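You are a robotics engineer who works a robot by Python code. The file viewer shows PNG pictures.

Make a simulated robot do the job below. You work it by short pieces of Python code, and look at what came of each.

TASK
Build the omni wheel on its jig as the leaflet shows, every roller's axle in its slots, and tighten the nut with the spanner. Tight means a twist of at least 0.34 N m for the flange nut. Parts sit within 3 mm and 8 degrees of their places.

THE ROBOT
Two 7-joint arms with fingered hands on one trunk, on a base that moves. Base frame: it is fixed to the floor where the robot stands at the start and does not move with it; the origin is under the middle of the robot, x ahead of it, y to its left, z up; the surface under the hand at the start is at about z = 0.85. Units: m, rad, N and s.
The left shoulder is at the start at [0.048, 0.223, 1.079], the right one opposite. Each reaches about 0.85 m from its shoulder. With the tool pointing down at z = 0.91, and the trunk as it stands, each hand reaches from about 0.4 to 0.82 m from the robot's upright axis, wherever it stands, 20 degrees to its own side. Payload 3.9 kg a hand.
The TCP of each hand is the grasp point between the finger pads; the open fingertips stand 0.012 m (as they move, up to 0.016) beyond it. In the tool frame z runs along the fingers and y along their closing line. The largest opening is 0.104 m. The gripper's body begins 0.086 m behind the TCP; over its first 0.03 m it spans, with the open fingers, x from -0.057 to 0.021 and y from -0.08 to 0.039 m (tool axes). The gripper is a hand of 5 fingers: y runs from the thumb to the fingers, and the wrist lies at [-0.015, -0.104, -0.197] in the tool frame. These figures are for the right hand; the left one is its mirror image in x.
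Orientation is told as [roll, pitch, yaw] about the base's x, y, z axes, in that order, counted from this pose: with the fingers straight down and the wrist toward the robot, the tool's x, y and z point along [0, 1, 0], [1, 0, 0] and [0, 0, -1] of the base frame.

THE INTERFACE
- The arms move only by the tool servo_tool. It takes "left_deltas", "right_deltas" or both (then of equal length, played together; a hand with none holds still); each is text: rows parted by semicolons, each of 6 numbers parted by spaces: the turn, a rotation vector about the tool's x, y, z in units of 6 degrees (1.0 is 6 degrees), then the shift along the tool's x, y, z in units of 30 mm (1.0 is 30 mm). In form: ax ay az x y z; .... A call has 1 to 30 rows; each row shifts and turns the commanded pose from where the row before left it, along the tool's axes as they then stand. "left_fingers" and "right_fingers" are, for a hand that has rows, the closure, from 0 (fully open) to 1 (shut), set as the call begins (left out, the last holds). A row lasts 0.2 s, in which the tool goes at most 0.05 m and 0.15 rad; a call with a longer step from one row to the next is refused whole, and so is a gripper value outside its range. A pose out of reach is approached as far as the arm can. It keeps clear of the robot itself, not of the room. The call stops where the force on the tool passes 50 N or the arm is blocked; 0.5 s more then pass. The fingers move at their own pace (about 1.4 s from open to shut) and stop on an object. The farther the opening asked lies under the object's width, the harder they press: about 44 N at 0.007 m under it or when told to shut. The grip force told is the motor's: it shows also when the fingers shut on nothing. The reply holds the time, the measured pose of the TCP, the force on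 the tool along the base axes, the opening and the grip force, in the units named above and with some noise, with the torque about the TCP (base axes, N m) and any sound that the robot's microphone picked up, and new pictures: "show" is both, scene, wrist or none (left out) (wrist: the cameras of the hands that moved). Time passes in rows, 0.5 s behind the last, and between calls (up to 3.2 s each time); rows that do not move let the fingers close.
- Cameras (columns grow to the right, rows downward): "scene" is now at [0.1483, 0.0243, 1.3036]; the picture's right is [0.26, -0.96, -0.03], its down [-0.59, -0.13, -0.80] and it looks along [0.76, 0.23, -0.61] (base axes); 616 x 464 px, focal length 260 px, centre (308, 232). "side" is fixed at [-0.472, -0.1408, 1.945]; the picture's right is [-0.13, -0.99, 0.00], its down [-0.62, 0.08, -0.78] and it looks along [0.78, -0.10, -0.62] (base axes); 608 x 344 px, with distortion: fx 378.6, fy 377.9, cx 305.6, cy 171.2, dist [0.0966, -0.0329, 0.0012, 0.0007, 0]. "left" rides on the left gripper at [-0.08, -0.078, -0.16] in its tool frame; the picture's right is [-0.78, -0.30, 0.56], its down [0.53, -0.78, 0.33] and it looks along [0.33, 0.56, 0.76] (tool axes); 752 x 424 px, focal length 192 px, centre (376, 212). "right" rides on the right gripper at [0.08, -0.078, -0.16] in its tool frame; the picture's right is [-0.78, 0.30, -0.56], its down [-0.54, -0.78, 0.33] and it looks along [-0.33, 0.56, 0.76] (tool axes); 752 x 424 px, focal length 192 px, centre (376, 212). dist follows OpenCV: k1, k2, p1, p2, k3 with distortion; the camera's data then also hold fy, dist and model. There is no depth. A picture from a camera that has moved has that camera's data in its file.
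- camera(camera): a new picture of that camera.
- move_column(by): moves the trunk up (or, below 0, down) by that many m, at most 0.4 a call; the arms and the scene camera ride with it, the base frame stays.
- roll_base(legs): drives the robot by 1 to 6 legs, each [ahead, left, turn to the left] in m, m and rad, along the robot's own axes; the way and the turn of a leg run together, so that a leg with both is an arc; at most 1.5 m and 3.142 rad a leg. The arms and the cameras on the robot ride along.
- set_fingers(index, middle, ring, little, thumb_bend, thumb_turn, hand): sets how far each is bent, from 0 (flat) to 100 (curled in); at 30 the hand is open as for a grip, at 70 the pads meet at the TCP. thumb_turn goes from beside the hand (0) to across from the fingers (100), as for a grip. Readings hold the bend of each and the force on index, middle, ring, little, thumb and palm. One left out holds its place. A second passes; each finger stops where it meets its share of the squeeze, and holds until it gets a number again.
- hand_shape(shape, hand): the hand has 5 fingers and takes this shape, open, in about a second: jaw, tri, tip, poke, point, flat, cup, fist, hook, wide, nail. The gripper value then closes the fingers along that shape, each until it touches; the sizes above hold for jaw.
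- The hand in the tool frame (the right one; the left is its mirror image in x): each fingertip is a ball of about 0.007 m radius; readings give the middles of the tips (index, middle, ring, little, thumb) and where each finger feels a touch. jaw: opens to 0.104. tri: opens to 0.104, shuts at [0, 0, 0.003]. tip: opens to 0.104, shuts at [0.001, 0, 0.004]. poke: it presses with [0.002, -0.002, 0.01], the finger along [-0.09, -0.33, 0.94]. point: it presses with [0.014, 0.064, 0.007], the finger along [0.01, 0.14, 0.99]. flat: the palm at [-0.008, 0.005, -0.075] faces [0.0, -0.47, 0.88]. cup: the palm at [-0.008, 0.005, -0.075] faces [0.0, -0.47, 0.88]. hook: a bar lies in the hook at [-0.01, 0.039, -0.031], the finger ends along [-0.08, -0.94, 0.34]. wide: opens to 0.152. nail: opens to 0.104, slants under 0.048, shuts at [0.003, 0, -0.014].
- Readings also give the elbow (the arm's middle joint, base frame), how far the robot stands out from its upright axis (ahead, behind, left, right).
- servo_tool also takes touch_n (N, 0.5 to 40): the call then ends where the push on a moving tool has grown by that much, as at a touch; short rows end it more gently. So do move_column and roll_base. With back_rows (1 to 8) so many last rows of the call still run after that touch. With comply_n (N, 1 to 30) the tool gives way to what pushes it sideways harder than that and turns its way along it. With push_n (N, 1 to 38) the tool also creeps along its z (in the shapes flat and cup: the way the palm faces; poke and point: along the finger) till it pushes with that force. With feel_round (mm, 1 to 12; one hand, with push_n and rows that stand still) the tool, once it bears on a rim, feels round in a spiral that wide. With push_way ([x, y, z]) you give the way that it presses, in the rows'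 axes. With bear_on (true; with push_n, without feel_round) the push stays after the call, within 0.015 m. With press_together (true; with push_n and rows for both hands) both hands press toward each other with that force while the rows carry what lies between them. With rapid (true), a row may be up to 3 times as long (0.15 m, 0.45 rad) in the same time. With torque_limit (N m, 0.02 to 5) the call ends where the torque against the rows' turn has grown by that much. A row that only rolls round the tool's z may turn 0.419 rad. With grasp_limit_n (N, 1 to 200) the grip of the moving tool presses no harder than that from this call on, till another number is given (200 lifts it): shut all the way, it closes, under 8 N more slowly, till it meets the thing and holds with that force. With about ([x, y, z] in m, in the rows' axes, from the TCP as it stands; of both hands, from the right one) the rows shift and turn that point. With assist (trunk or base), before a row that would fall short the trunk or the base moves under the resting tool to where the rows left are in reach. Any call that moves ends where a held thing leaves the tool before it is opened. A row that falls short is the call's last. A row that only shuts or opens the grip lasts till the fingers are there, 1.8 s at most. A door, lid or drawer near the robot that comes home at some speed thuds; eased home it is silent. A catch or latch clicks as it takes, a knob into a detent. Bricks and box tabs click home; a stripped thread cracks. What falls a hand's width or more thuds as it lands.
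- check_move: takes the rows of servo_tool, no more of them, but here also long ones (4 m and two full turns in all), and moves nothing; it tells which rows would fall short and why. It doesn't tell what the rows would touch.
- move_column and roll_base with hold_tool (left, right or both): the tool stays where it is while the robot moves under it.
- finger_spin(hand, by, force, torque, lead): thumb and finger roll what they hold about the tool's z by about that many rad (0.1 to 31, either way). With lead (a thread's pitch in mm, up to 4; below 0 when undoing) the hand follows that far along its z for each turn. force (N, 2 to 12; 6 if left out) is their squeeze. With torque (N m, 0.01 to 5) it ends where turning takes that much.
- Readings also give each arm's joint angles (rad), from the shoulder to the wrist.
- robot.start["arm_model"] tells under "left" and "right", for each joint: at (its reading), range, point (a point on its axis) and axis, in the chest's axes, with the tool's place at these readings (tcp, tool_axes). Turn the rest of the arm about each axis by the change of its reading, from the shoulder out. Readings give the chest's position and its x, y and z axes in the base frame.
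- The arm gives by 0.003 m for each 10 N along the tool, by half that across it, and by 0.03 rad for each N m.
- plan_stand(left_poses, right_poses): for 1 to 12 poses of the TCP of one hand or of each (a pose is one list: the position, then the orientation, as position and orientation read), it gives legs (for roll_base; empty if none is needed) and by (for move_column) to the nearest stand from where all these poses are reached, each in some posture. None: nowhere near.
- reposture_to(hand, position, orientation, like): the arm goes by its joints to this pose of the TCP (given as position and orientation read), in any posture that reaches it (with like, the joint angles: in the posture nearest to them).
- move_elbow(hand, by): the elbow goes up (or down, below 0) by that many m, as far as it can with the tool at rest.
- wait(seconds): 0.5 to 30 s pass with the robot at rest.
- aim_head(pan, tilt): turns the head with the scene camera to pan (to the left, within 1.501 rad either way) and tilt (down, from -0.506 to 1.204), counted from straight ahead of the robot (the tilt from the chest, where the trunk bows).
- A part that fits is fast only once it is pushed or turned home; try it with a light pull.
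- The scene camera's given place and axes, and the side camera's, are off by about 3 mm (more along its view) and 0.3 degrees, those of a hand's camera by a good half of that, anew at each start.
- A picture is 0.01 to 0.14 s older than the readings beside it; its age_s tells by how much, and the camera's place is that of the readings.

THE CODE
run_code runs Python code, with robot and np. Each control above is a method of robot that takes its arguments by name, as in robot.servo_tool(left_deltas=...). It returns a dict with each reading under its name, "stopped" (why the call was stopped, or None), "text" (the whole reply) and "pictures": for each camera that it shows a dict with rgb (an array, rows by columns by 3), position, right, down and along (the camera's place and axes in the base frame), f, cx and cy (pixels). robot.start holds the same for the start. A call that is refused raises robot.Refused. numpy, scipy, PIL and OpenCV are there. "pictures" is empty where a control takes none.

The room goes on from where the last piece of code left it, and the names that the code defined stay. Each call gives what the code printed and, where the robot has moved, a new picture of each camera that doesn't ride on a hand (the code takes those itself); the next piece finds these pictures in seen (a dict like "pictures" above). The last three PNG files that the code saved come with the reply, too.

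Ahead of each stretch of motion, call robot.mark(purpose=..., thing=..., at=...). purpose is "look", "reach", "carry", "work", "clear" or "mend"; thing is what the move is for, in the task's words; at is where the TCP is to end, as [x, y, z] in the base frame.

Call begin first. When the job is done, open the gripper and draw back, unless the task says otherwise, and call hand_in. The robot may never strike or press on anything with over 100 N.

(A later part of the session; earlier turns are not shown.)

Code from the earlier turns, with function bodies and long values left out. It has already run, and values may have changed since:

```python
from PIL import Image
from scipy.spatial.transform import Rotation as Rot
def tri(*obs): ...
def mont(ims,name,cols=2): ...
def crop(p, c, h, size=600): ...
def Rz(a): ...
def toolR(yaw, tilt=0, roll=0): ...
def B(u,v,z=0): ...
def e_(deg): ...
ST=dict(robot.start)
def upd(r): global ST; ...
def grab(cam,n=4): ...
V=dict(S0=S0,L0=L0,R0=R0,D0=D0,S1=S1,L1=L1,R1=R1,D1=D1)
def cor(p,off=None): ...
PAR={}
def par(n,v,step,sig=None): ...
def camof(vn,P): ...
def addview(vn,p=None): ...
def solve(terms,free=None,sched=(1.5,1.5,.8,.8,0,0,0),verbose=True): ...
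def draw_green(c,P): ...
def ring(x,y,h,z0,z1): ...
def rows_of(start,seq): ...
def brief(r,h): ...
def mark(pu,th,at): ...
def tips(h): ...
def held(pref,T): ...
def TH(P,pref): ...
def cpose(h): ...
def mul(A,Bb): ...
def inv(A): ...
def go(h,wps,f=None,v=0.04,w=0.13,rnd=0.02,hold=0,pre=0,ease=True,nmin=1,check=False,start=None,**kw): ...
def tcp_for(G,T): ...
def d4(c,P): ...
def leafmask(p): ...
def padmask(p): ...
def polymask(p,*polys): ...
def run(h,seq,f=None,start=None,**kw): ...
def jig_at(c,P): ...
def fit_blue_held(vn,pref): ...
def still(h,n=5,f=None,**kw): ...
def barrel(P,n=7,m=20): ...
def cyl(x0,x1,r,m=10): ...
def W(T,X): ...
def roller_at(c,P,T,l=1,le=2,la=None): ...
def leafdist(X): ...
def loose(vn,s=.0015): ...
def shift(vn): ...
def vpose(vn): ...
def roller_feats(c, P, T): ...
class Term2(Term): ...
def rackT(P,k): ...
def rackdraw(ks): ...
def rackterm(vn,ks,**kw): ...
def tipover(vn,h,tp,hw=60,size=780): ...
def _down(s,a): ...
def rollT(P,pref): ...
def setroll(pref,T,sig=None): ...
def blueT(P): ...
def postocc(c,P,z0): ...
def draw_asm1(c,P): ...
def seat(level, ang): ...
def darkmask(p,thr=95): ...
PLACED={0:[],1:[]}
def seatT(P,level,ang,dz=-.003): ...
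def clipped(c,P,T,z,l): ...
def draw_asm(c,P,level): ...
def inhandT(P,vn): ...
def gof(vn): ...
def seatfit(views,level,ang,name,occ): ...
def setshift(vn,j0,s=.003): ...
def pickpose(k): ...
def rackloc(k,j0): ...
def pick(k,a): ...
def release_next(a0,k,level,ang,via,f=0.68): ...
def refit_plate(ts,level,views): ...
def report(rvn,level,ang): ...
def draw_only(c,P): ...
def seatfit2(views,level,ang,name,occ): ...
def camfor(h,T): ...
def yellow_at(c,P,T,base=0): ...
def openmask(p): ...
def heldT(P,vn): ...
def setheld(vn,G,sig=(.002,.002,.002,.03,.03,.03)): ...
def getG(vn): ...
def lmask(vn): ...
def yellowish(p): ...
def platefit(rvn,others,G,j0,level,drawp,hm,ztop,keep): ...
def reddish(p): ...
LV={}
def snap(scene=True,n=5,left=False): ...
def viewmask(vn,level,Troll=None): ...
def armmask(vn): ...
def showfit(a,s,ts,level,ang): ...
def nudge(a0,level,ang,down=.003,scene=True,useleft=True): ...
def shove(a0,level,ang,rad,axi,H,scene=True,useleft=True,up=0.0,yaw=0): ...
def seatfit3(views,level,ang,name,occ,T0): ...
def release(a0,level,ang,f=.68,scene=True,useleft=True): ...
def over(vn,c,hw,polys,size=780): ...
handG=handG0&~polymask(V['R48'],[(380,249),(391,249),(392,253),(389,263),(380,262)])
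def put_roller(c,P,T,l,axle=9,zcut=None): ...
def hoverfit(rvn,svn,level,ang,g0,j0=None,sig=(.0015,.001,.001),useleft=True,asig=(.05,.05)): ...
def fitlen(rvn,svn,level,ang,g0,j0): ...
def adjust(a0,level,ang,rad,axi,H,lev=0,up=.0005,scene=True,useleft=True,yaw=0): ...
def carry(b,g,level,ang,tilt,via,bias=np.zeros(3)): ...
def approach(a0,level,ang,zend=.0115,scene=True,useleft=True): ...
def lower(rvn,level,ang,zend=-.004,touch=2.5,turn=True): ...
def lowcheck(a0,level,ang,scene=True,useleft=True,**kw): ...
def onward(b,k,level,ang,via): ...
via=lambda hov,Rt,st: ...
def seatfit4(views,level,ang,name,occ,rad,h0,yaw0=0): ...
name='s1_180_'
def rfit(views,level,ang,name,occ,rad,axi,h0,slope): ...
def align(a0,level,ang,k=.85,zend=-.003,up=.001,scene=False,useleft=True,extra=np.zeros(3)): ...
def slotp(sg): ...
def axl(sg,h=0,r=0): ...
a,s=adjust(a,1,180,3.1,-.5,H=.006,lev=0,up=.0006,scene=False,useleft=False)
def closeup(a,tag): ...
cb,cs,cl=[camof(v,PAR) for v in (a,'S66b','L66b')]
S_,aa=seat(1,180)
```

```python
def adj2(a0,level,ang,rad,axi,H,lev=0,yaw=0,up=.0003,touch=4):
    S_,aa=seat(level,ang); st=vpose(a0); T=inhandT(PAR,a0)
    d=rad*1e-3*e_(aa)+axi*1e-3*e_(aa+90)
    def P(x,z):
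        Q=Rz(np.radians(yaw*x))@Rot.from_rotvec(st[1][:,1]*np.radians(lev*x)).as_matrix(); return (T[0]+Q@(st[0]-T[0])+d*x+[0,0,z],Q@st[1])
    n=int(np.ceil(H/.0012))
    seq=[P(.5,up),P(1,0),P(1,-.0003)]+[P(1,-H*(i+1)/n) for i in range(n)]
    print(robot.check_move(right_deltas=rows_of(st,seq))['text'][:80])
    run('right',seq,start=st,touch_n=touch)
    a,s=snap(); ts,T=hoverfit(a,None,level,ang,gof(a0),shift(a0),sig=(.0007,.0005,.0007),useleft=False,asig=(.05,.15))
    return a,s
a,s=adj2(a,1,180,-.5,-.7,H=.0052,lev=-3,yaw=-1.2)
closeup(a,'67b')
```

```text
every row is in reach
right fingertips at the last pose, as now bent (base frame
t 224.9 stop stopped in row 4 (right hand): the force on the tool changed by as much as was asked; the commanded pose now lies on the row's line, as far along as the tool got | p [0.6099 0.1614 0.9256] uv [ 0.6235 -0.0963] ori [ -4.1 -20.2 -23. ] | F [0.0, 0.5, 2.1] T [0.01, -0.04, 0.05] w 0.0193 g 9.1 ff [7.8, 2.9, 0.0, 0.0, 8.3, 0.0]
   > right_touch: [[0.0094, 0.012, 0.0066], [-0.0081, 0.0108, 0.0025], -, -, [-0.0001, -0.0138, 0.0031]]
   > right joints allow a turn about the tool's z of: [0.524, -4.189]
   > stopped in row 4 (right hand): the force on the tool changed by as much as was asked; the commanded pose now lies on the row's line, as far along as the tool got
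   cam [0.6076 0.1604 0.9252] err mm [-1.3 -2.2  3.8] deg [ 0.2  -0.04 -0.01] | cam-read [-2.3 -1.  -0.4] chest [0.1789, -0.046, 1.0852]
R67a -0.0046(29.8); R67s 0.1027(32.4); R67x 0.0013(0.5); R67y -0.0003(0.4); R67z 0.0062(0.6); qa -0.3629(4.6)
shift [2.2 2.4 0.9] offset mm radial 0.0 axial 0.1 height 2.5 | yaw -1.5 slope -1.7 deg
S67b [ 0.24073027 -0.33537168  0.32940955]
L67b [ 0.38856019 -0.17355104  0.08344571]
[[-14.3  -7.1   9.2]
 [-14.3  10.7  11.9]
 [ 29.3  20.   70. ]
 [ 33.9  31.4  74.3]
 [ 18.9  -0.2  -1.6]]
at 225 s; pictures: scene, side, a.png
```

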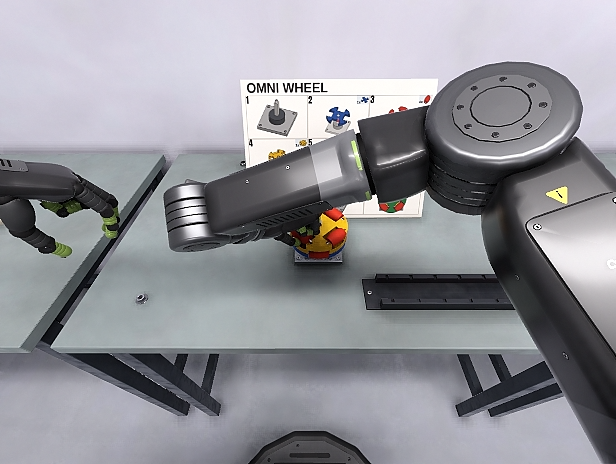

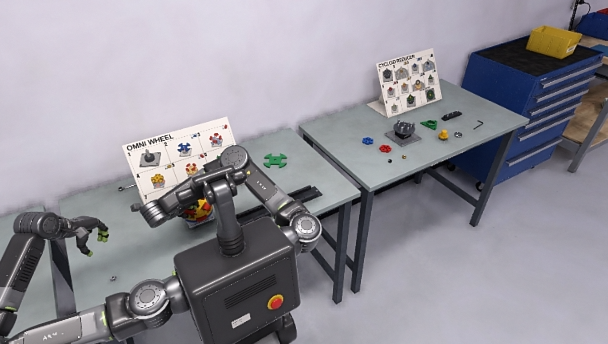

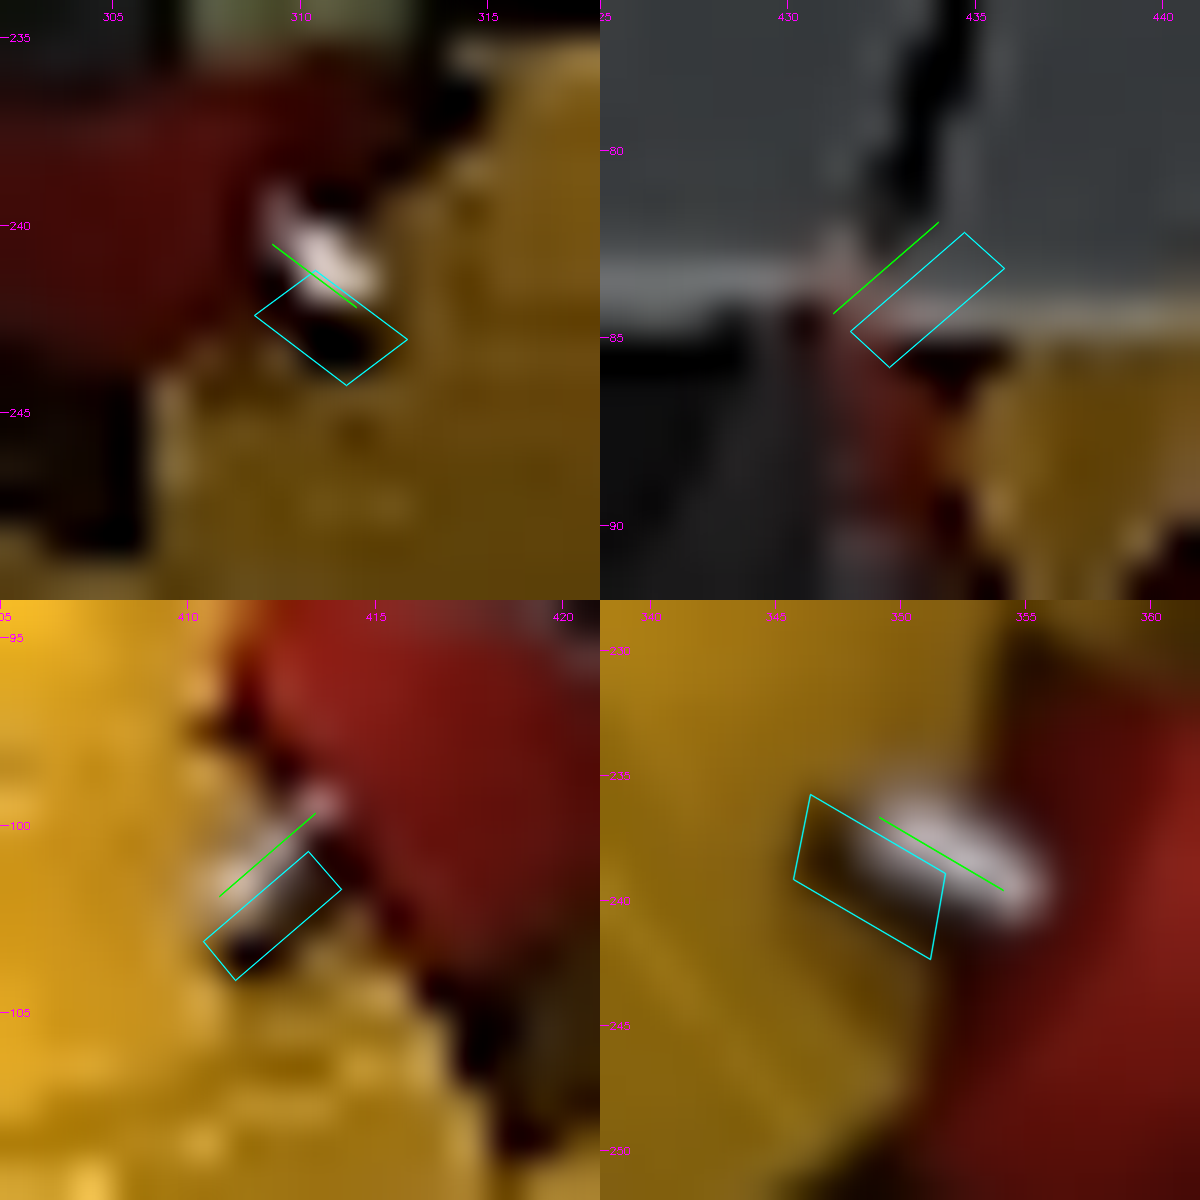

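```python
b,h=release(a,1,180,f=.69,scene=True,useleft=False)
PAR[b+'x']=PAR[a+'x']
for n in 'xyzas': par(b+n,PAR[a+n],3e-4,.001)
im0=np.array(Image.open('a.png'))
closeup(b,'68b'); Image.fromarray(im0).save('b.png')
```

```text
t 226.5 stop None | p [0.6094 0.1608 0.9254] uv [ 0.6228 -0.0966] ori [ -4.1 -20.1 -23. ] | F [0.0, -0.3, 0.7] T [0.02, 0.01, 0.03] w 0.0318 g 0.1 ff [0.1, 0.0, 0.0, 0.1, 0.0, 0.0]
   > left_mean force: [-0.09, 0.1, -0.01]
   > right_mean force: [-0.33, 0.12, 0.87]
   > right joints allow a turn about the tool's z of: [0.524, -4.189]
   tips [[0.0086, 0.0232, 0.0036], [-0.0074, 0.0228, 0.0032], [0.0, -0.0254, 0.0026]]
  end -22.8 radial -0.3 h -2.7
  end 25.0 radial 1.4 h 1.7
S68b [ 0.22206868 -0.36142317  0.23121078]
L68b [0.32888862 0.00408881 0.30354086]
[[-22.1  -6.4  12.4]
 [-20.6   9.5  13.8]
 [ 28.8  21.   60.8]
 [ 32.4  30.9  67.1]
 [ 24.4   0.4  -2.9]]
at 226 s; pictures: scene, side, a.png, b.png
```

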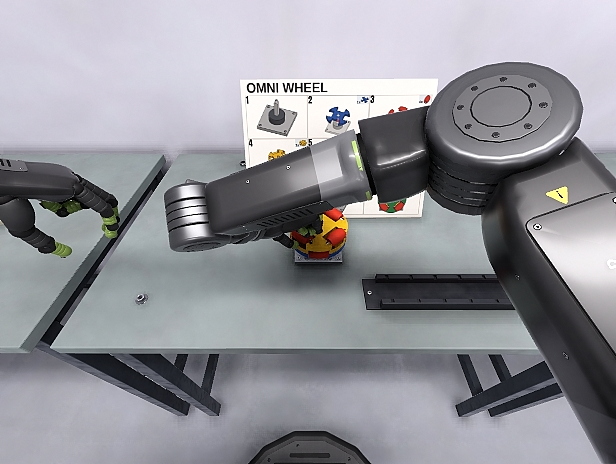

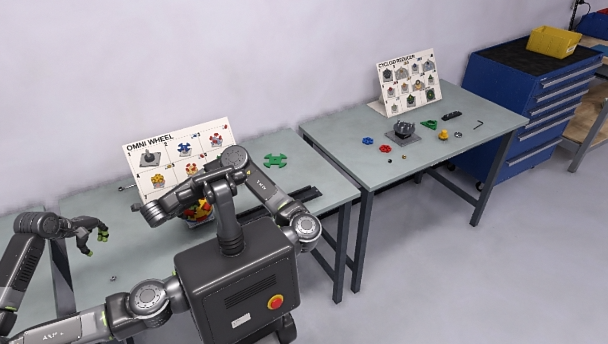

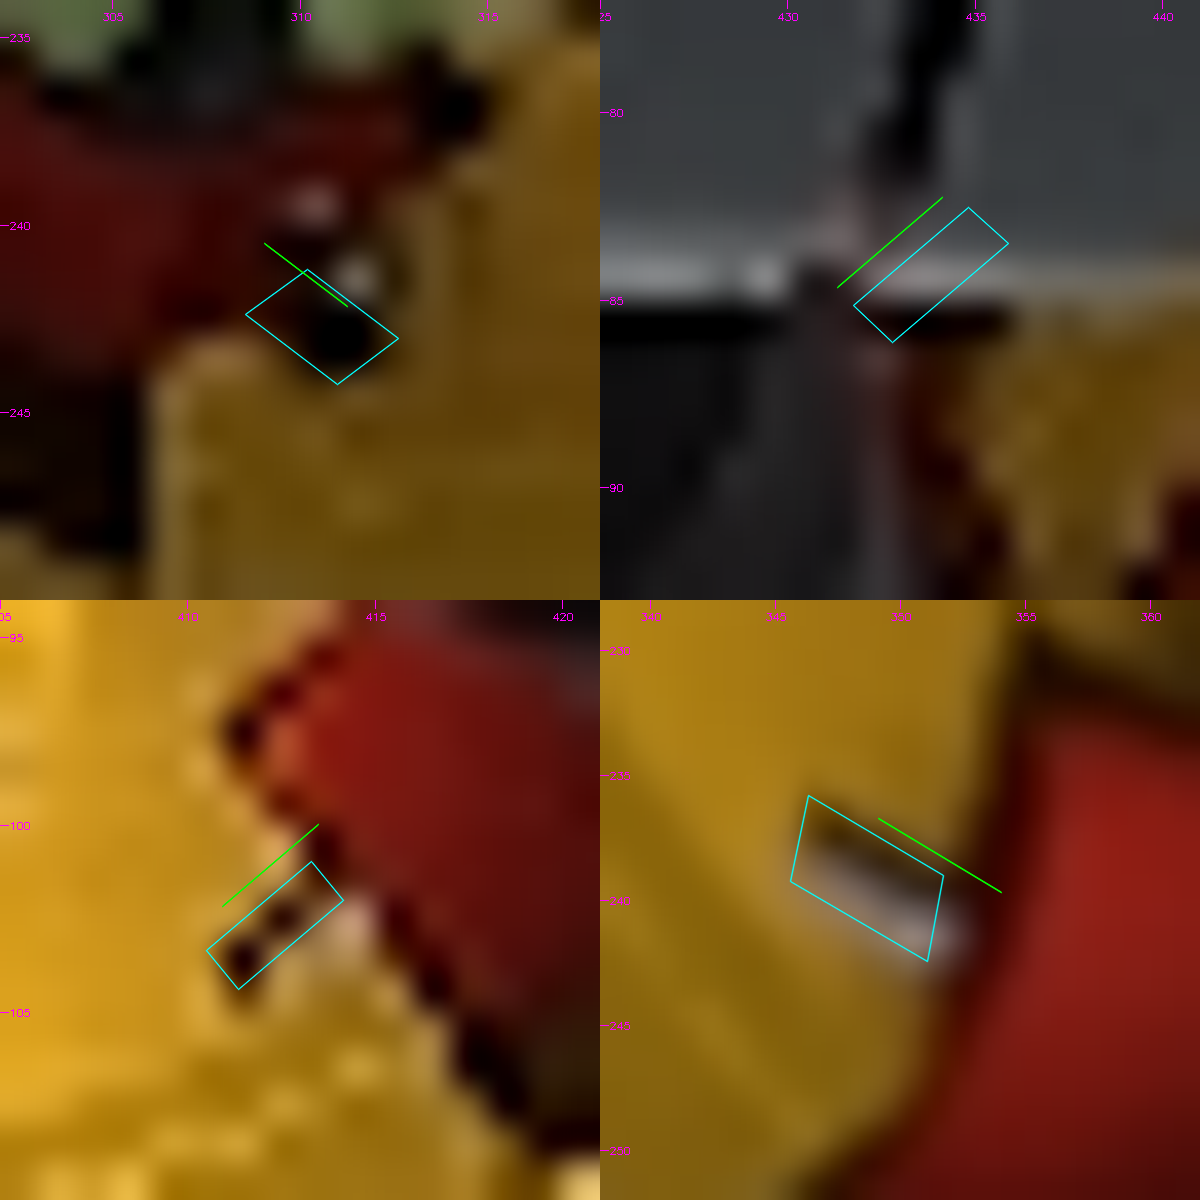

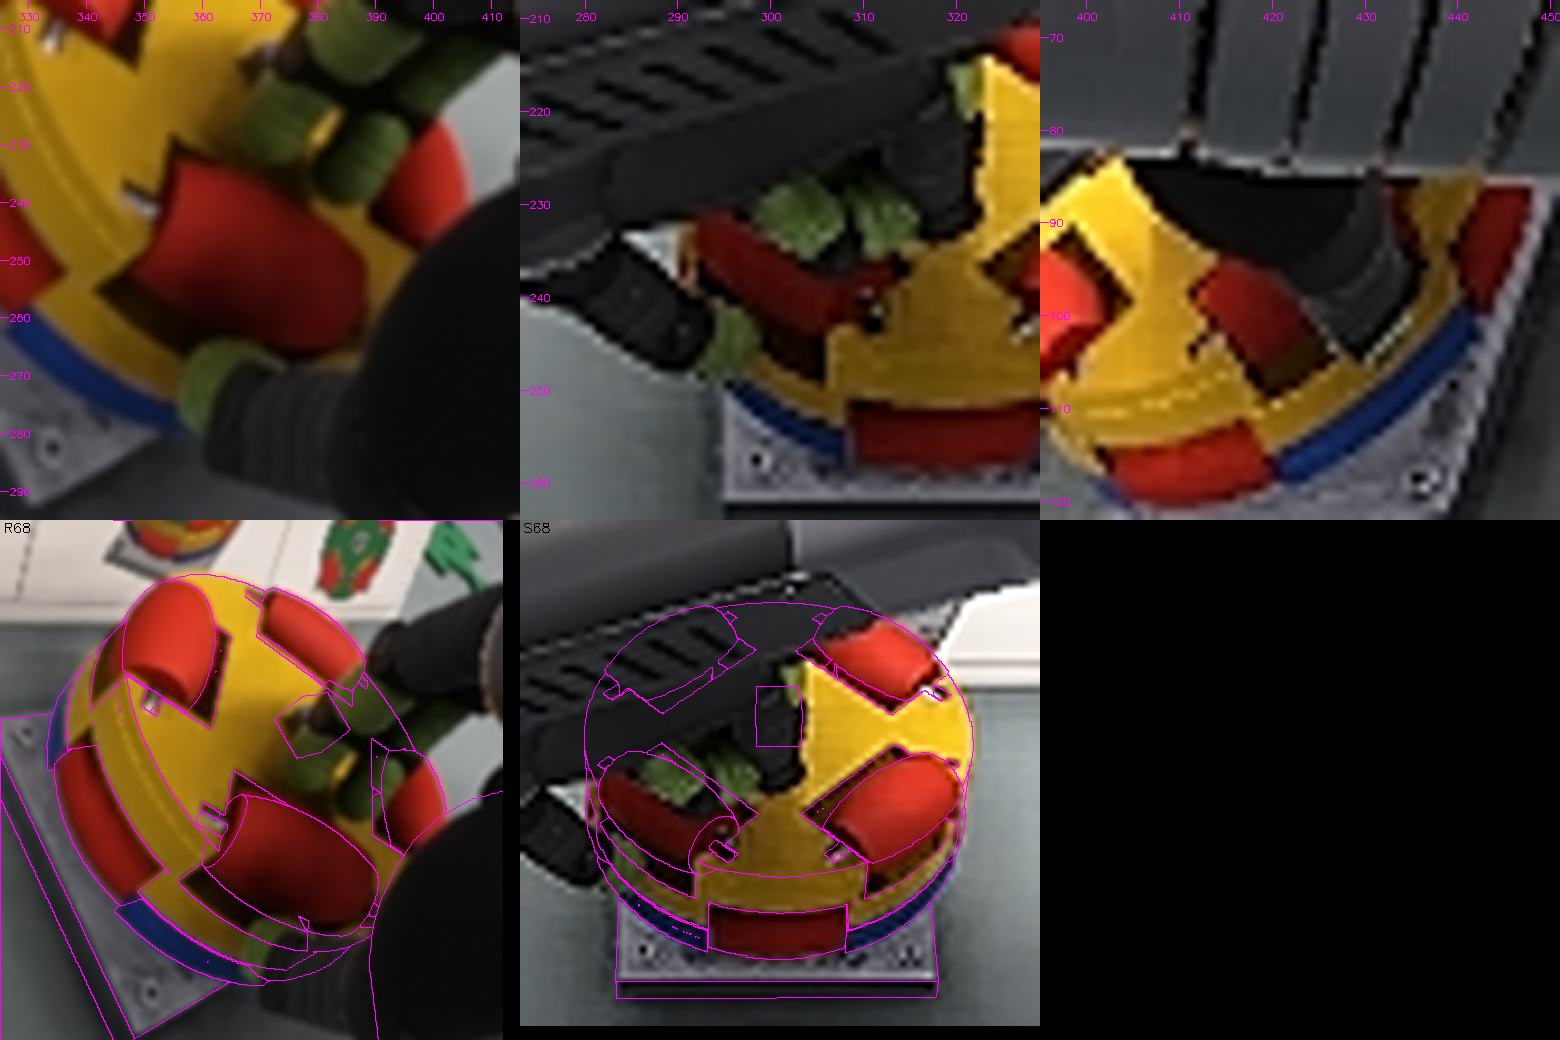

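```python
print({k:v for k,v in ST.items() if k.startswith('right') and ('bend' in k or 'finger' in k)})
```

```text
{'right_bend': [58.0, 58.0, 96.0, 97.0, 58.0, 100.0], 'right_finger forces': [0.1, 0.0, 0.0, 0.1, 0.0, 0.0], 'right_fingertips': [[0.0086, 0.0232, 0.0036], [-0.0074, 0.0228, 0.0032], [-0.0251, -0.0068, -0.0567], [-0.0357, -0.0077, -0.063], [0.0, -0.0254, 0.0026]]}
at 226 s; pictures: none, as the robot has not moved
```

```python
mark('mend','roller',vpose(b)[0])
r=upd(robot.set_fingers(middle=63.5,hand='right')); brief(r,'right'); print(ST['right_bend'],tips('right')[[0,1,4]])
b0=b
b,s=snap(); setshift(b,shift(b0)); setshift(s,shift('S68b'))
vs=[b,s]; occ=[handG|padmask(V[b]),armmask(s)]
ts,h=rfit(vs,1,180,name,occ,0,0,-.002,0)
showfit(b,s,ts,1,180); im0=np.array(Image.open('a.png'))
for n in 'xyzas': par(b+n,PAR[a+n],3e-4,.001)
closeup(b,'69b'); Image.fromarray(im0).save('b.png')
```

```text
t 227.4 stop None | p [0.6093 0.1608 0.9254] uv [ 0.6227 -0.0966] ori [ -4.1 -20.2 -23. ] | F [-0.6, -0.2, 0.0] T [0.01, 0.02, -0.03] w 0.0338 g 0.0 ff [0.0, 0.0, 0.0, 0.0, 0.0, 0.0]
   > left_mean force: [-0.21, 0.15, 0.0]
   > right_mean force: [-0.07, 0.27, 0.28]
[58.0, 63.0, 95.0, 97.0, 58.0, 100.0] [[ 0.0086  0.0232  0.0036]
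 [-0.0111  0.0164  0.004 ]
 [ 0.     -0.0254  0.0026]]
  end -22.6 radial -1.3 h -2.4
  end 25.3 radial 0.5 h -1.1
S69b [ 0.31943754 -0.3024911   0.32483733]
L69b [ 0.25026812 -0.01414745  0.44982755]
[[-22.   -6.4  12.2]
 [-14.5  13.   10.9]
 [ 28.8  21.6  59.4]
 [ 32.8  31.3  65.4]
 [ 24.4   0.2  -3. ]]
at 227 s; pictures: scene, side, a.png, b.png
```

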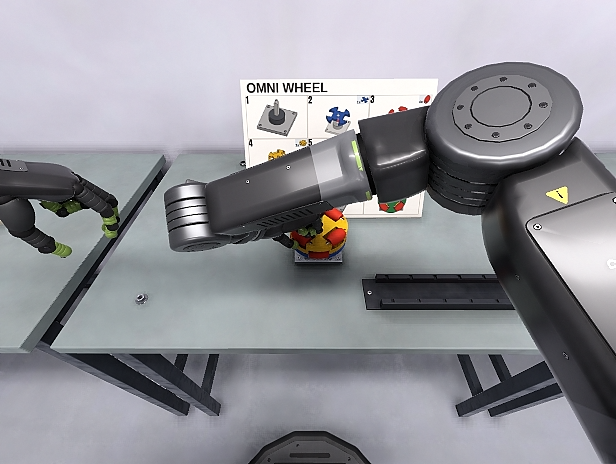

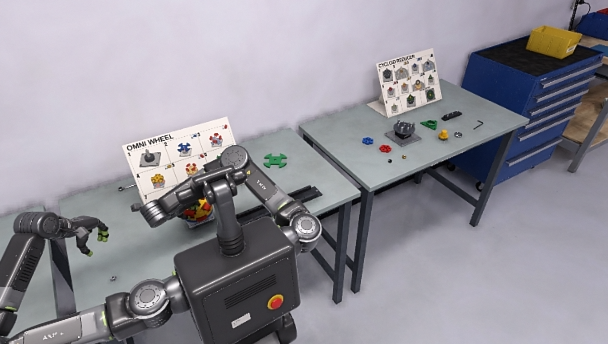

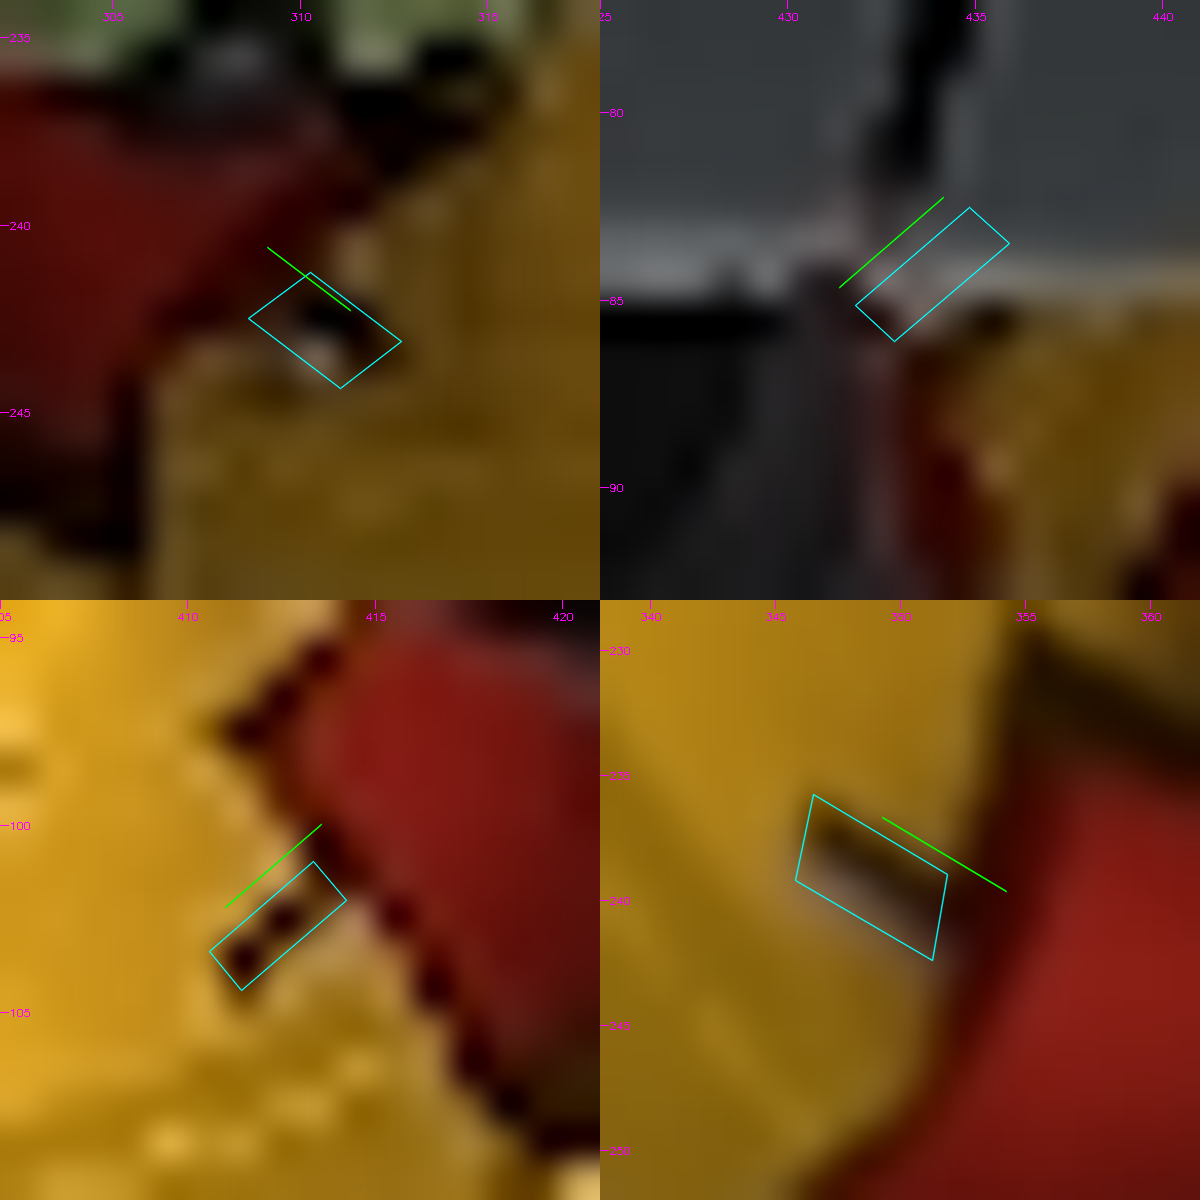

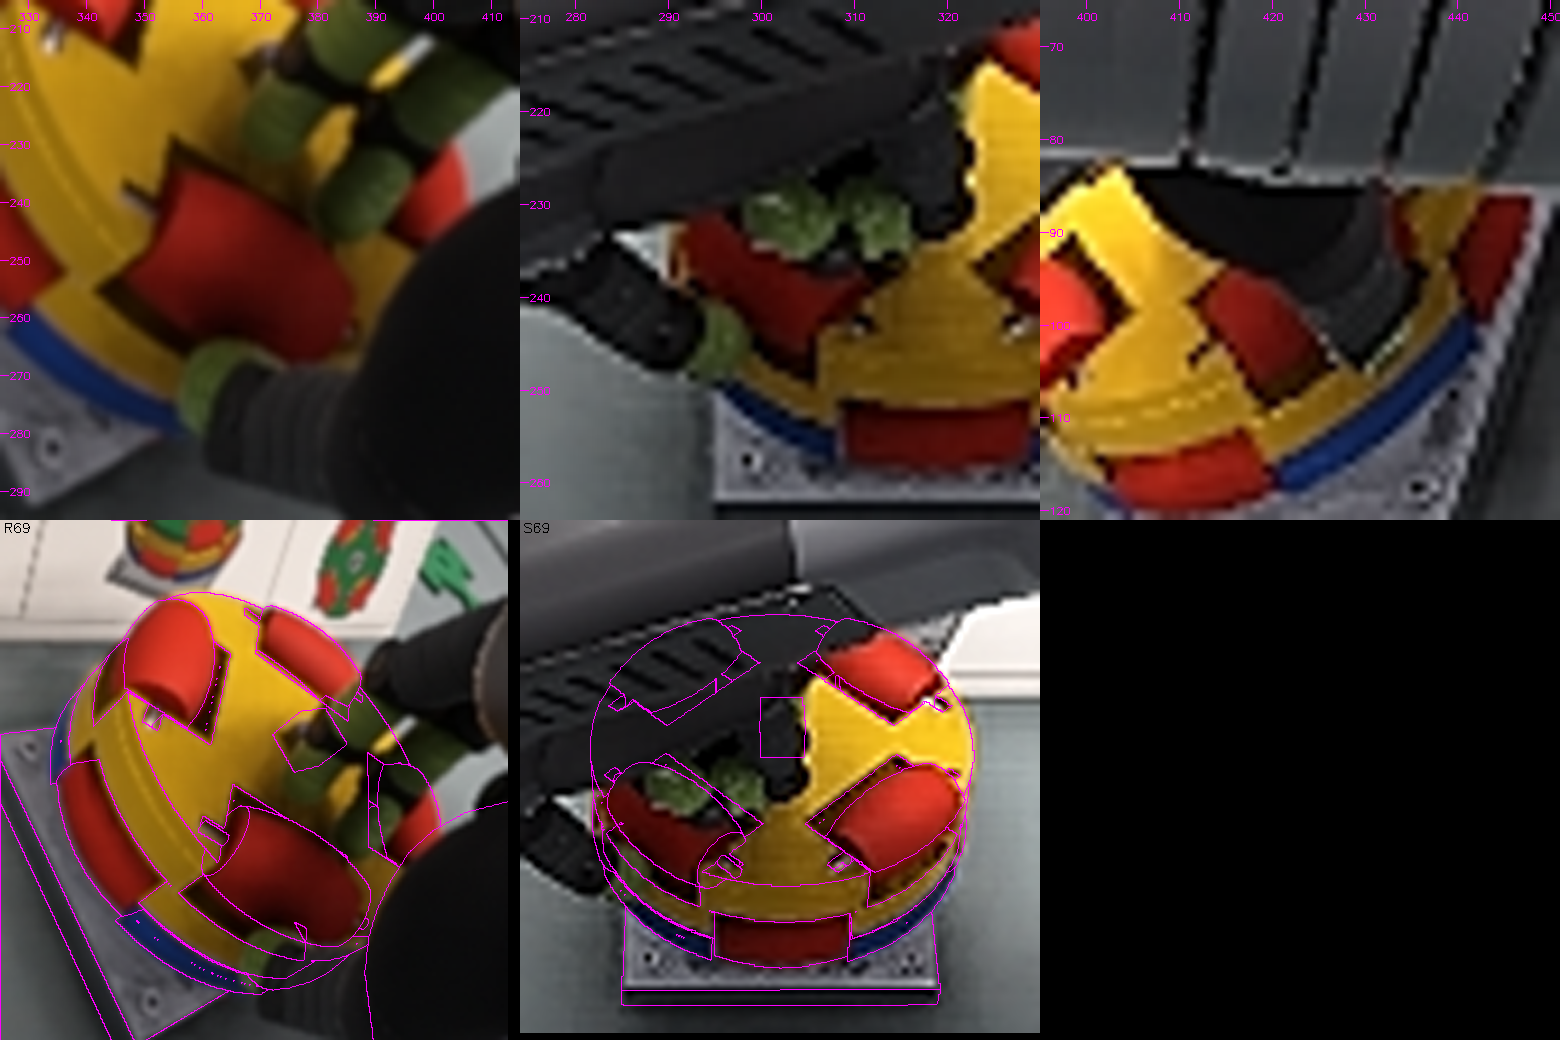

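```python
PLACED[1].append(180)
st=vpose(b); GA=np.degrees(PAR['ga'])+45; Rgp=toolR(GA); Xg=np.array([PAR['gx'],PAR['gy'],PAR['zt']])
hov=Xg+[0,0,.05]
wp=[(st[0]-st[1][:,2]*.04,st[1]),(B(.61,-.24,.985),toolR(5,10)),(B(.70,-.52,.955),toolR(30,0)),(hov,Rgp)]
c=go('right',wp+[(hov-[0,0,.042],Rgp)],start=st,v=.038,w=.135,rnd=.03,check=True)
if 'every row is in reach' in c['text']:
    mark('reach','green plate',Xg+[0,0,.009])
    go('right',wp,f=.67,start=st,v=.038,w=.135,rnd=.03,hold=1)
    r=upd(robot.hand_shape(shape='wide',hand='right')); brief(r,'right'); print(tips('right'),ST['right_bend'])
    a,s=snap()
    mont([crop(V[a],(376,230),130,780),crop(V[s],(.656,.146,.91),36,780)],'a.png',2)
```

```text
20 rows: every row is in reach
right fingertips at the last pose, as now bent (base frame): [[1.002, -0.163, 0.851], [1.009, -0.183, 0.851], [0.999, -0.208, 0.912], [1.005, -0.218, 0.918], [0.97, -0.2, 0.853]]
t 231.7 stop None | p [ 0.9892 -0.1854  0.8953] uv [ 0.8322 -0.5659] ori [ 0.2  0.1 37.2] | F [0.6, -0.2, -0.6] T [0.02, -0.01, -0.01] w 0.0325 g 0.1 ff [0.1, 0.0, 0.0, 0.1, 0.0, 0.0]
   > right joints allow a turn about the tool's z of: [1.571, -0.175]
   cam [ 0.9903 -0.1853  0.8971] err mm [ 0.8 -3.5 -1. ] deg [ 0.19  0.02 -0.44] | read err [ 0.5 -1.8 -2.4] cam-read [1.1 0.1 1.8] q [1.766, 0.796, -1.682, 0.689, 1.899, -0.96, -0.415]
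t 232.6 stop None | p [ 0.9893 -0.1853  0.8949] uv [ 0.8324 -0.5659] ori [ 0.2  0.1 37.2] | F [0.7, 0.4, -0.5] T [-0.01, -0.01, 0.01] w 0.1504 g 0.2 ff [0.0, 0.0, 0.0, 0.0, 0.0, 0.0]
[[ 0.0058  0.0829 -0.0145]
 [-0.0114  0.0803 -0.0099]
 [-0.0296  0.0769 -0.0116]
 [-0.0467  0.0699 -0.0285]
 [-0.0024 -0.0817 -0.0146]] [15.0, 18.0, 18.0, 13.0, 0.0, 100.0]
at 233 s; pictures: scene, side, a.png
```

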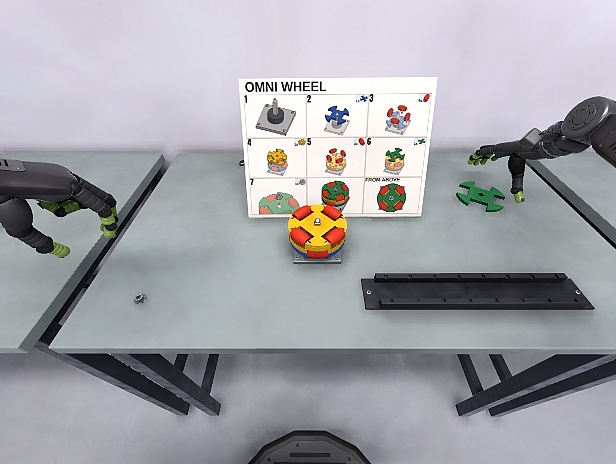

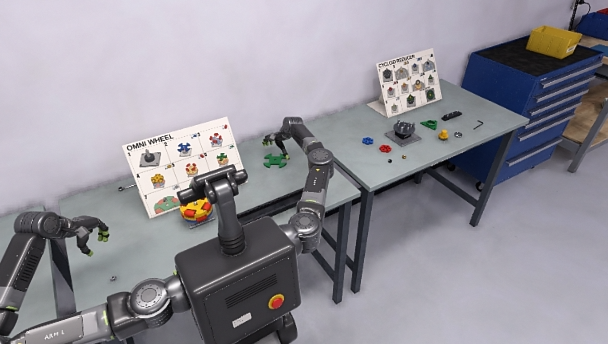

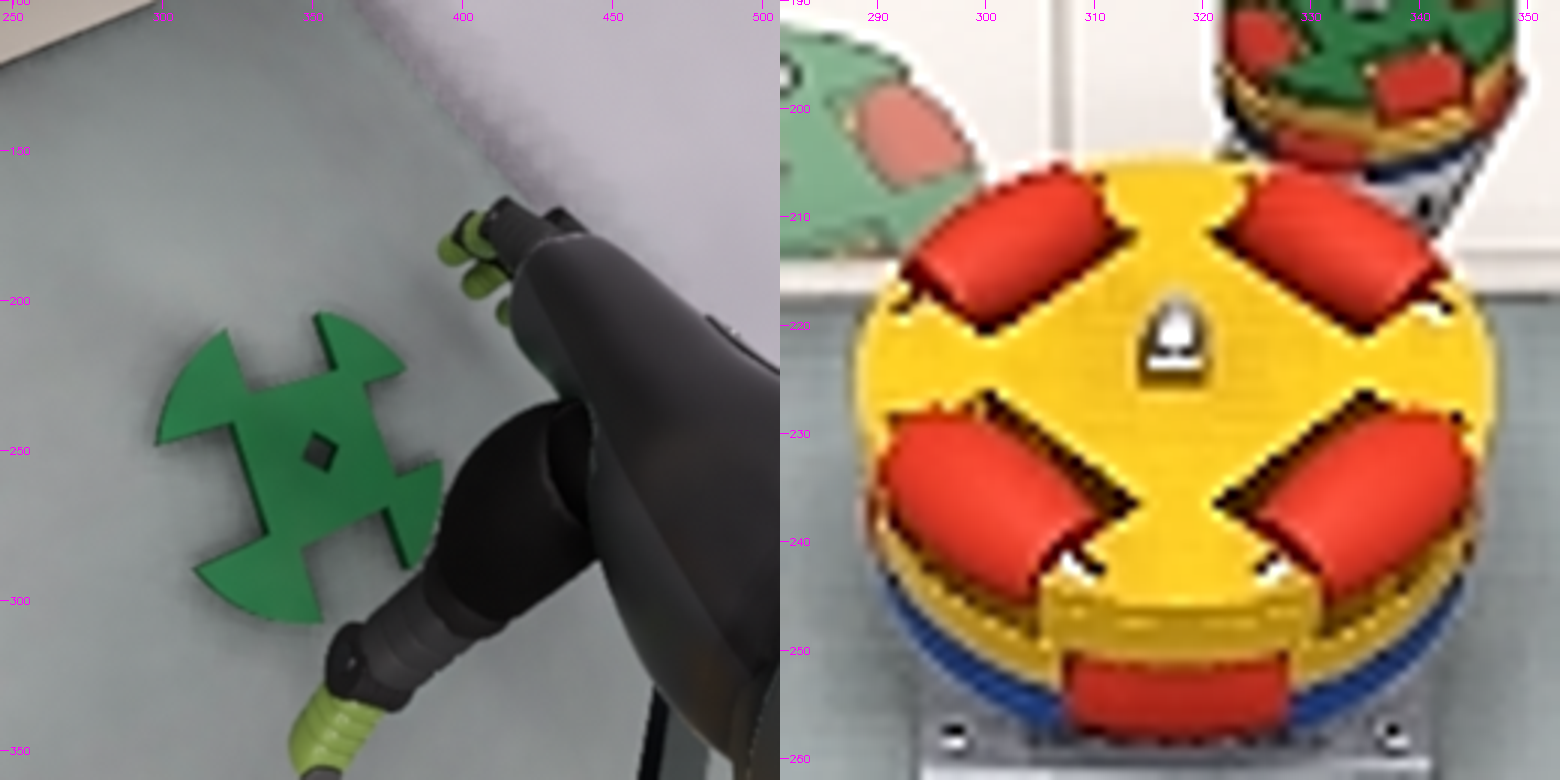

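```python
aG=a; sG=s
pts=ring(PAR['gx'],PAR['gy'],.068,.848,.858)
setshift(a,np.array([-.001,.001,-.002]),.003)
tg=Term2(a,draw_green,pts,occl=darkmask(V[a]),ign=(9,))
solve([tg],free=lambda n:n.startswith(a+'_j'),sched=(3,2,1.2),verbose=False)
solve([tg],free=lambda n:n.startswith(a+'_j') or n in('ga','gt'),sched=(.8,0,0),verbose=True)
print(shift(a)*1e3, vpose(a)[0])
# rollers
setshift(s,np.zeros(3),.002); setshift(LV[a],shift('Ly'),.002)
ims=[tg.show(520)]
for ang in (180,-90,0,90):
    PLACED[1].remove(ang); print(ang)
    ts,h=seatfit3([s,LV[a]],1,ang,'c1_%d_'%(ang%360),[armmask(s),armmask(LV[a])],None)
    PLACED[1].append(ang)
ims+=[t.show(520) for t in ts]
mont(ims+[crop(cor(V[LV[a]]),(.656,.146,.91),30,520)],'a.png',2)
```

```text
ga -0.1309(3.1); gt 0.0068(0.3)
[-0.62463906 -2.08918075 -2.39737366] [ 0.98973061 -0.1872931   0.89422563]
180
  end -23.9 radial -0.1 h -3.6
  end 24.1 radial -0.2 h -2.9
-90
  end -24.4 radial -0.7 h -2.7
  end 23.6 radial -0.1 h -3.1
0
  end -23.6 radial 0.8 h -3.3
  end 24.3 radial 0.1 h -1.1
90
  end -23.9 radial 0.0 h -1.9
  end 24.1 radial -0.4 h -2.4
at 233 s; pictures: a.png
```

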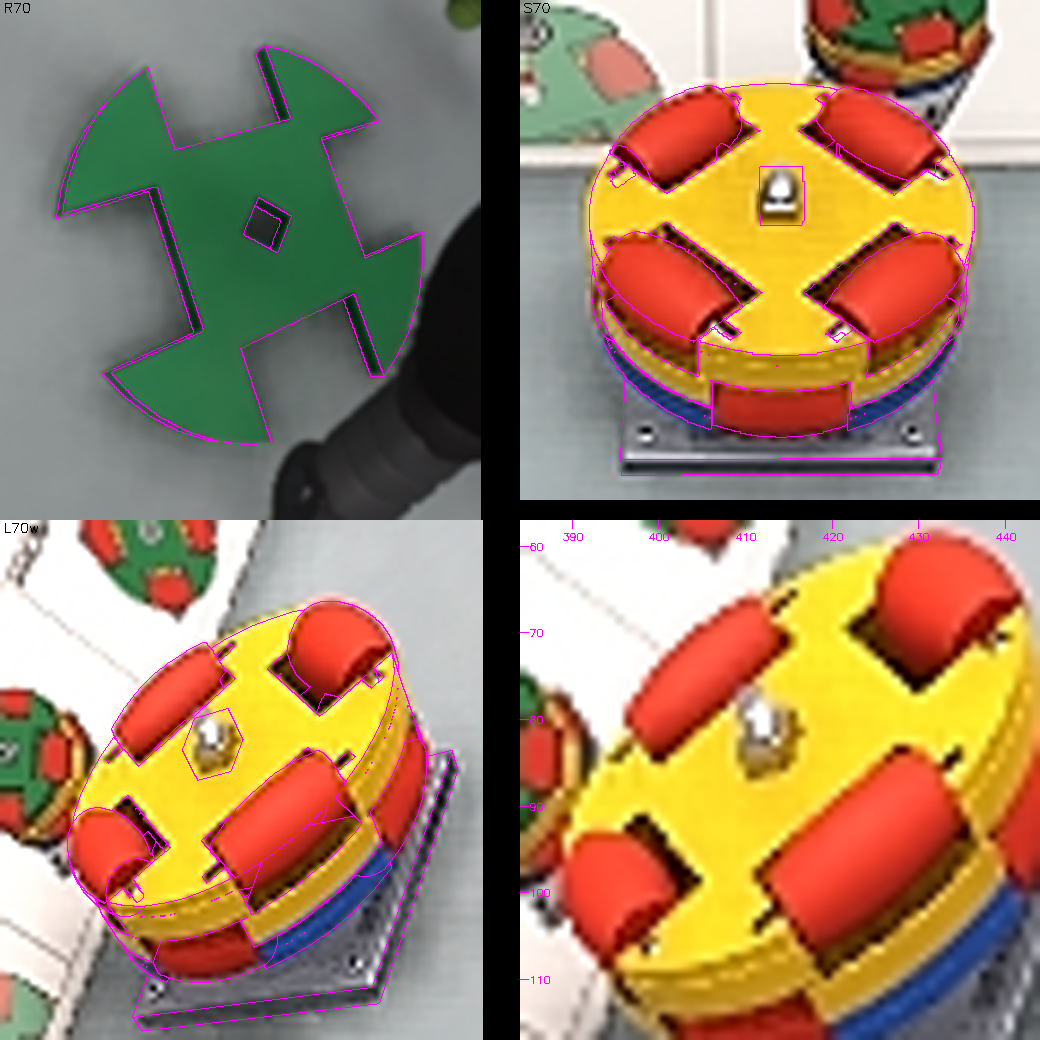

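```python
st=vpose(a); Rgp=toolR(np.degrees(PAR['ga'])+45)
pg=np.array([PAR['gx'],PAR['gy'],0])-Rgp@np.array([-.0013,0,0]); pg[2]=.859
go('right',[(pg+[0,0,.02],Rgp),(pg,Rgp)],f=.14,start=st,v=.008,rnd=0,touch_n=3)
print(tips('right'),ST['right_bend'])
a,s=snap(False)
def gfit(a,j0):
    setshift(a,j0,.002)
    tg=Term2(a,draw_green,ring(PAR['gx'],PAR['gy'],.068,.848,.858),occl=darkmask(V[a])|padmask(V[a]),ign=(9,))
    solve([tg],free=lambda n:n.startswith(a+'_j'),sched=(2,1.2,.6,0,0),verbose=False)
    T=vpose(a); print('shift',(shift(a)*1e3).round(1),'plate bottom centre in tool',(T[1].T@(np.array([PAR['gx'],PAR['gy'],PAR['zt']])-T[0])*1e3).round(1),'tip heights',((W(T,tips('right'))[:,2]-PAR['zt'])*1e3).round(1))
    return tg
tg=gfit(a,shift(aG))
mont([crop(V[a],(376,240),110,700),tg.show(700)],'a.png',2)
```

```text
t 234.6 stop None | p [ 0.9887 -0.1789  0.8614] uv [ 0.8344 -0.5598] ori [ 0.1 -0.1 37.6] | F [-0.2, 0.0, 0.7] T [-0.01, 0.01, 0.0] w 0.1315 g 0.1 ff [0.0, 0.1, 0.0, 0.1, 0.1, 0.1]
   > right joints allow a turn about the tool's z of: [1.571, -0.175]
   cam [ 0.9888 -0.1794  0.8633] err mm [0.1 1.4 4.3] deg [-0.    0.06  0.08] | read err [ 0.4 -0.1  1.7] cam-read [ 0.1 -0.5  1.9] q [1.728, 0.791, -1.733, 0.702, 1.948, -0.888, -0.429]
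[[ 0.0058  0.0708 -0.0063]
 [-0.0112  0.0722 -0.0039]
 [-0.0279  0.0733 -0.0085]
 [-0.042   0.0682 -0.0289]
 [-0.0009 -0.0729 -0.0069]] [23.0, 23.0, 21.0, 14.0, 0.0, 100.0]
shift [-0.  -0.9 -3.2] plate bottom centre in tool [-1.6 -0.3 12.1] tip heights [18.3 15.9 20.5 40.9 19. ]
at 235 s; pictures: scene, side, a.png
```

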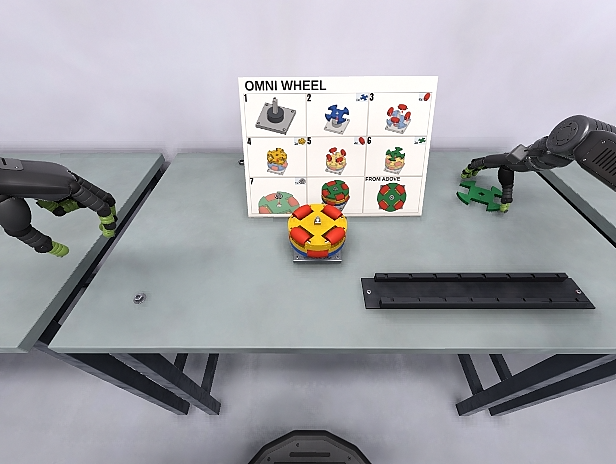

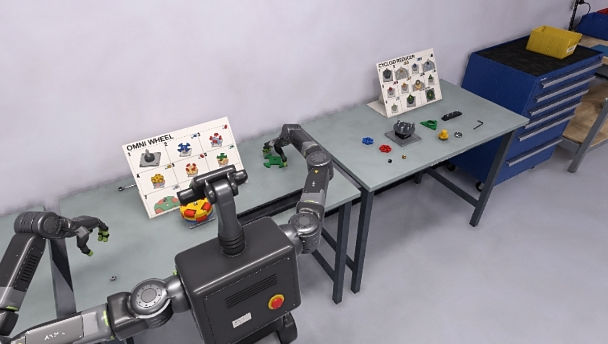

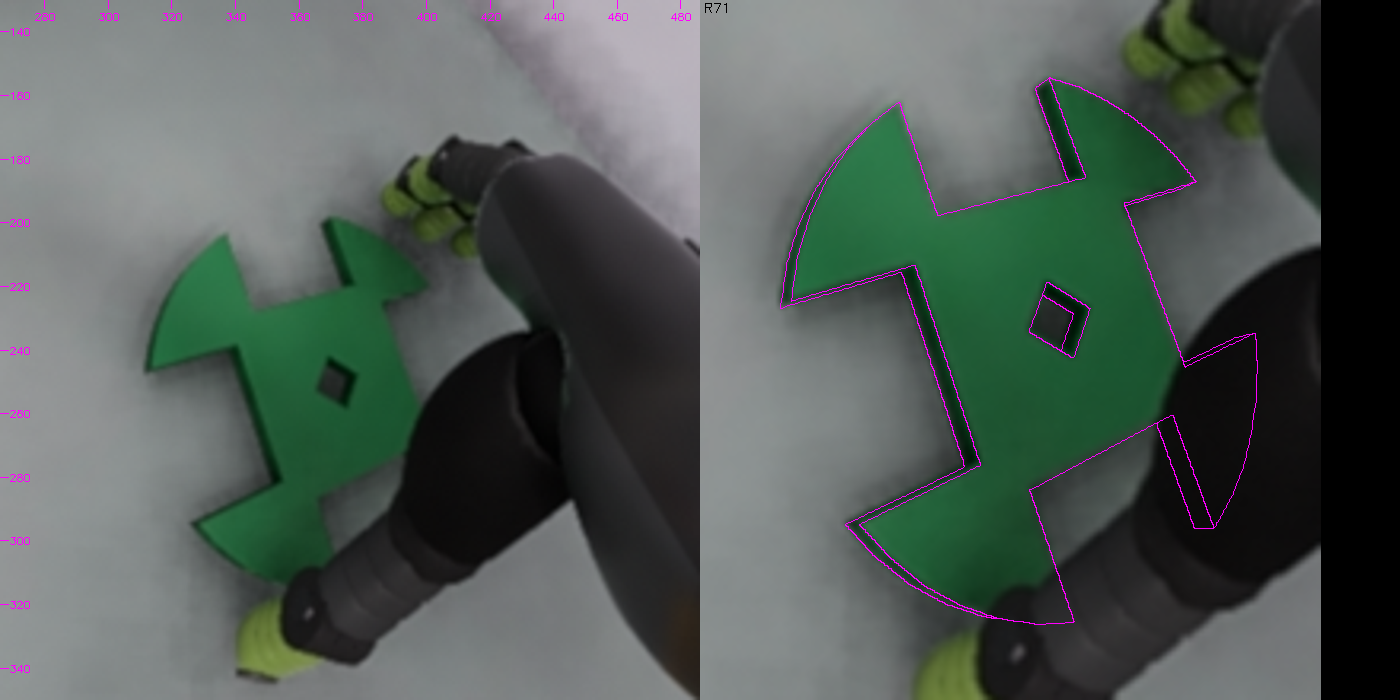

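```python
st=vpose(a)
run('right',[(st[0]-[0,0,z],st[1]) for z in (.002,.004,.0055,.007,.008,.009,.010)],f=.175,start=st,touch_n=2.5)
print(tips('right'),ST['right_bend'],ST.get('right_touch'))
j=shift(a); a,s=snap(False); tg=gfit(a,j)
mont([crop(V[a],(376,240),110,700),tg.show(700)],'a.png',2)
```

```text
t 236.8 stop stopped in row 7 (right hand): the force on the tool changed by as much as was asked; the commanded pose now lies on the row's line, as far along as the tool got | p [ 0.9894 -0.1791  0.8541] uv [ 0.8349 -0.5602] ori [ 0.1 -0.2 37.7] | F [-0.2, 0.0, 2.0] T [0.02, -0.11, 0.0] w 0.1252 g 0.0 ff [0.1, 1.7, 0.0, 0.0, 0.1, 0.0]
   > right_touch: [-, [-0.0091, 0.0744, 0.0051], -, -, -]
   > right joints allow a turn about the tool's z of: [1.571, -0.175]
   > stopped in row 7 (right hand): the force on the tool changed by as much as was asked; the commanded pose now lies on the row's line, as far along as the tool got
   cam [ 0.9894 -0.1805  0.8546] err mm [ 0.6 -0.1  4.5] deg [ 0.13 -0.25  0.03] | cam-read [ 0.  -1.4  0.5] chest [0.1823, -0.0479, 1.0823]
[[ 0.0062  0.069  -0.0035]
 [-0.0104  0.0703 -0.0016]
 [-0.0273  0.0695 -0.0063]
 [-0.0425  0.0669 -0.0269]
 [ 0.0008 -0.0712 -0.0042]] [24.0, 24.0, 23.0, 16.0, 0.0, 100.0] [None, [-0.0091, 0.0744, 0.0051], None, None, None]
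shift [-0.4 -0.3 -1.4] plate bottom centre in tool [-1.1 -0.2  5.2] tip heights [ 8.9  7.1 11.8 32.3  9.1]
at 237 s; pictures: scene, side, a.png
```

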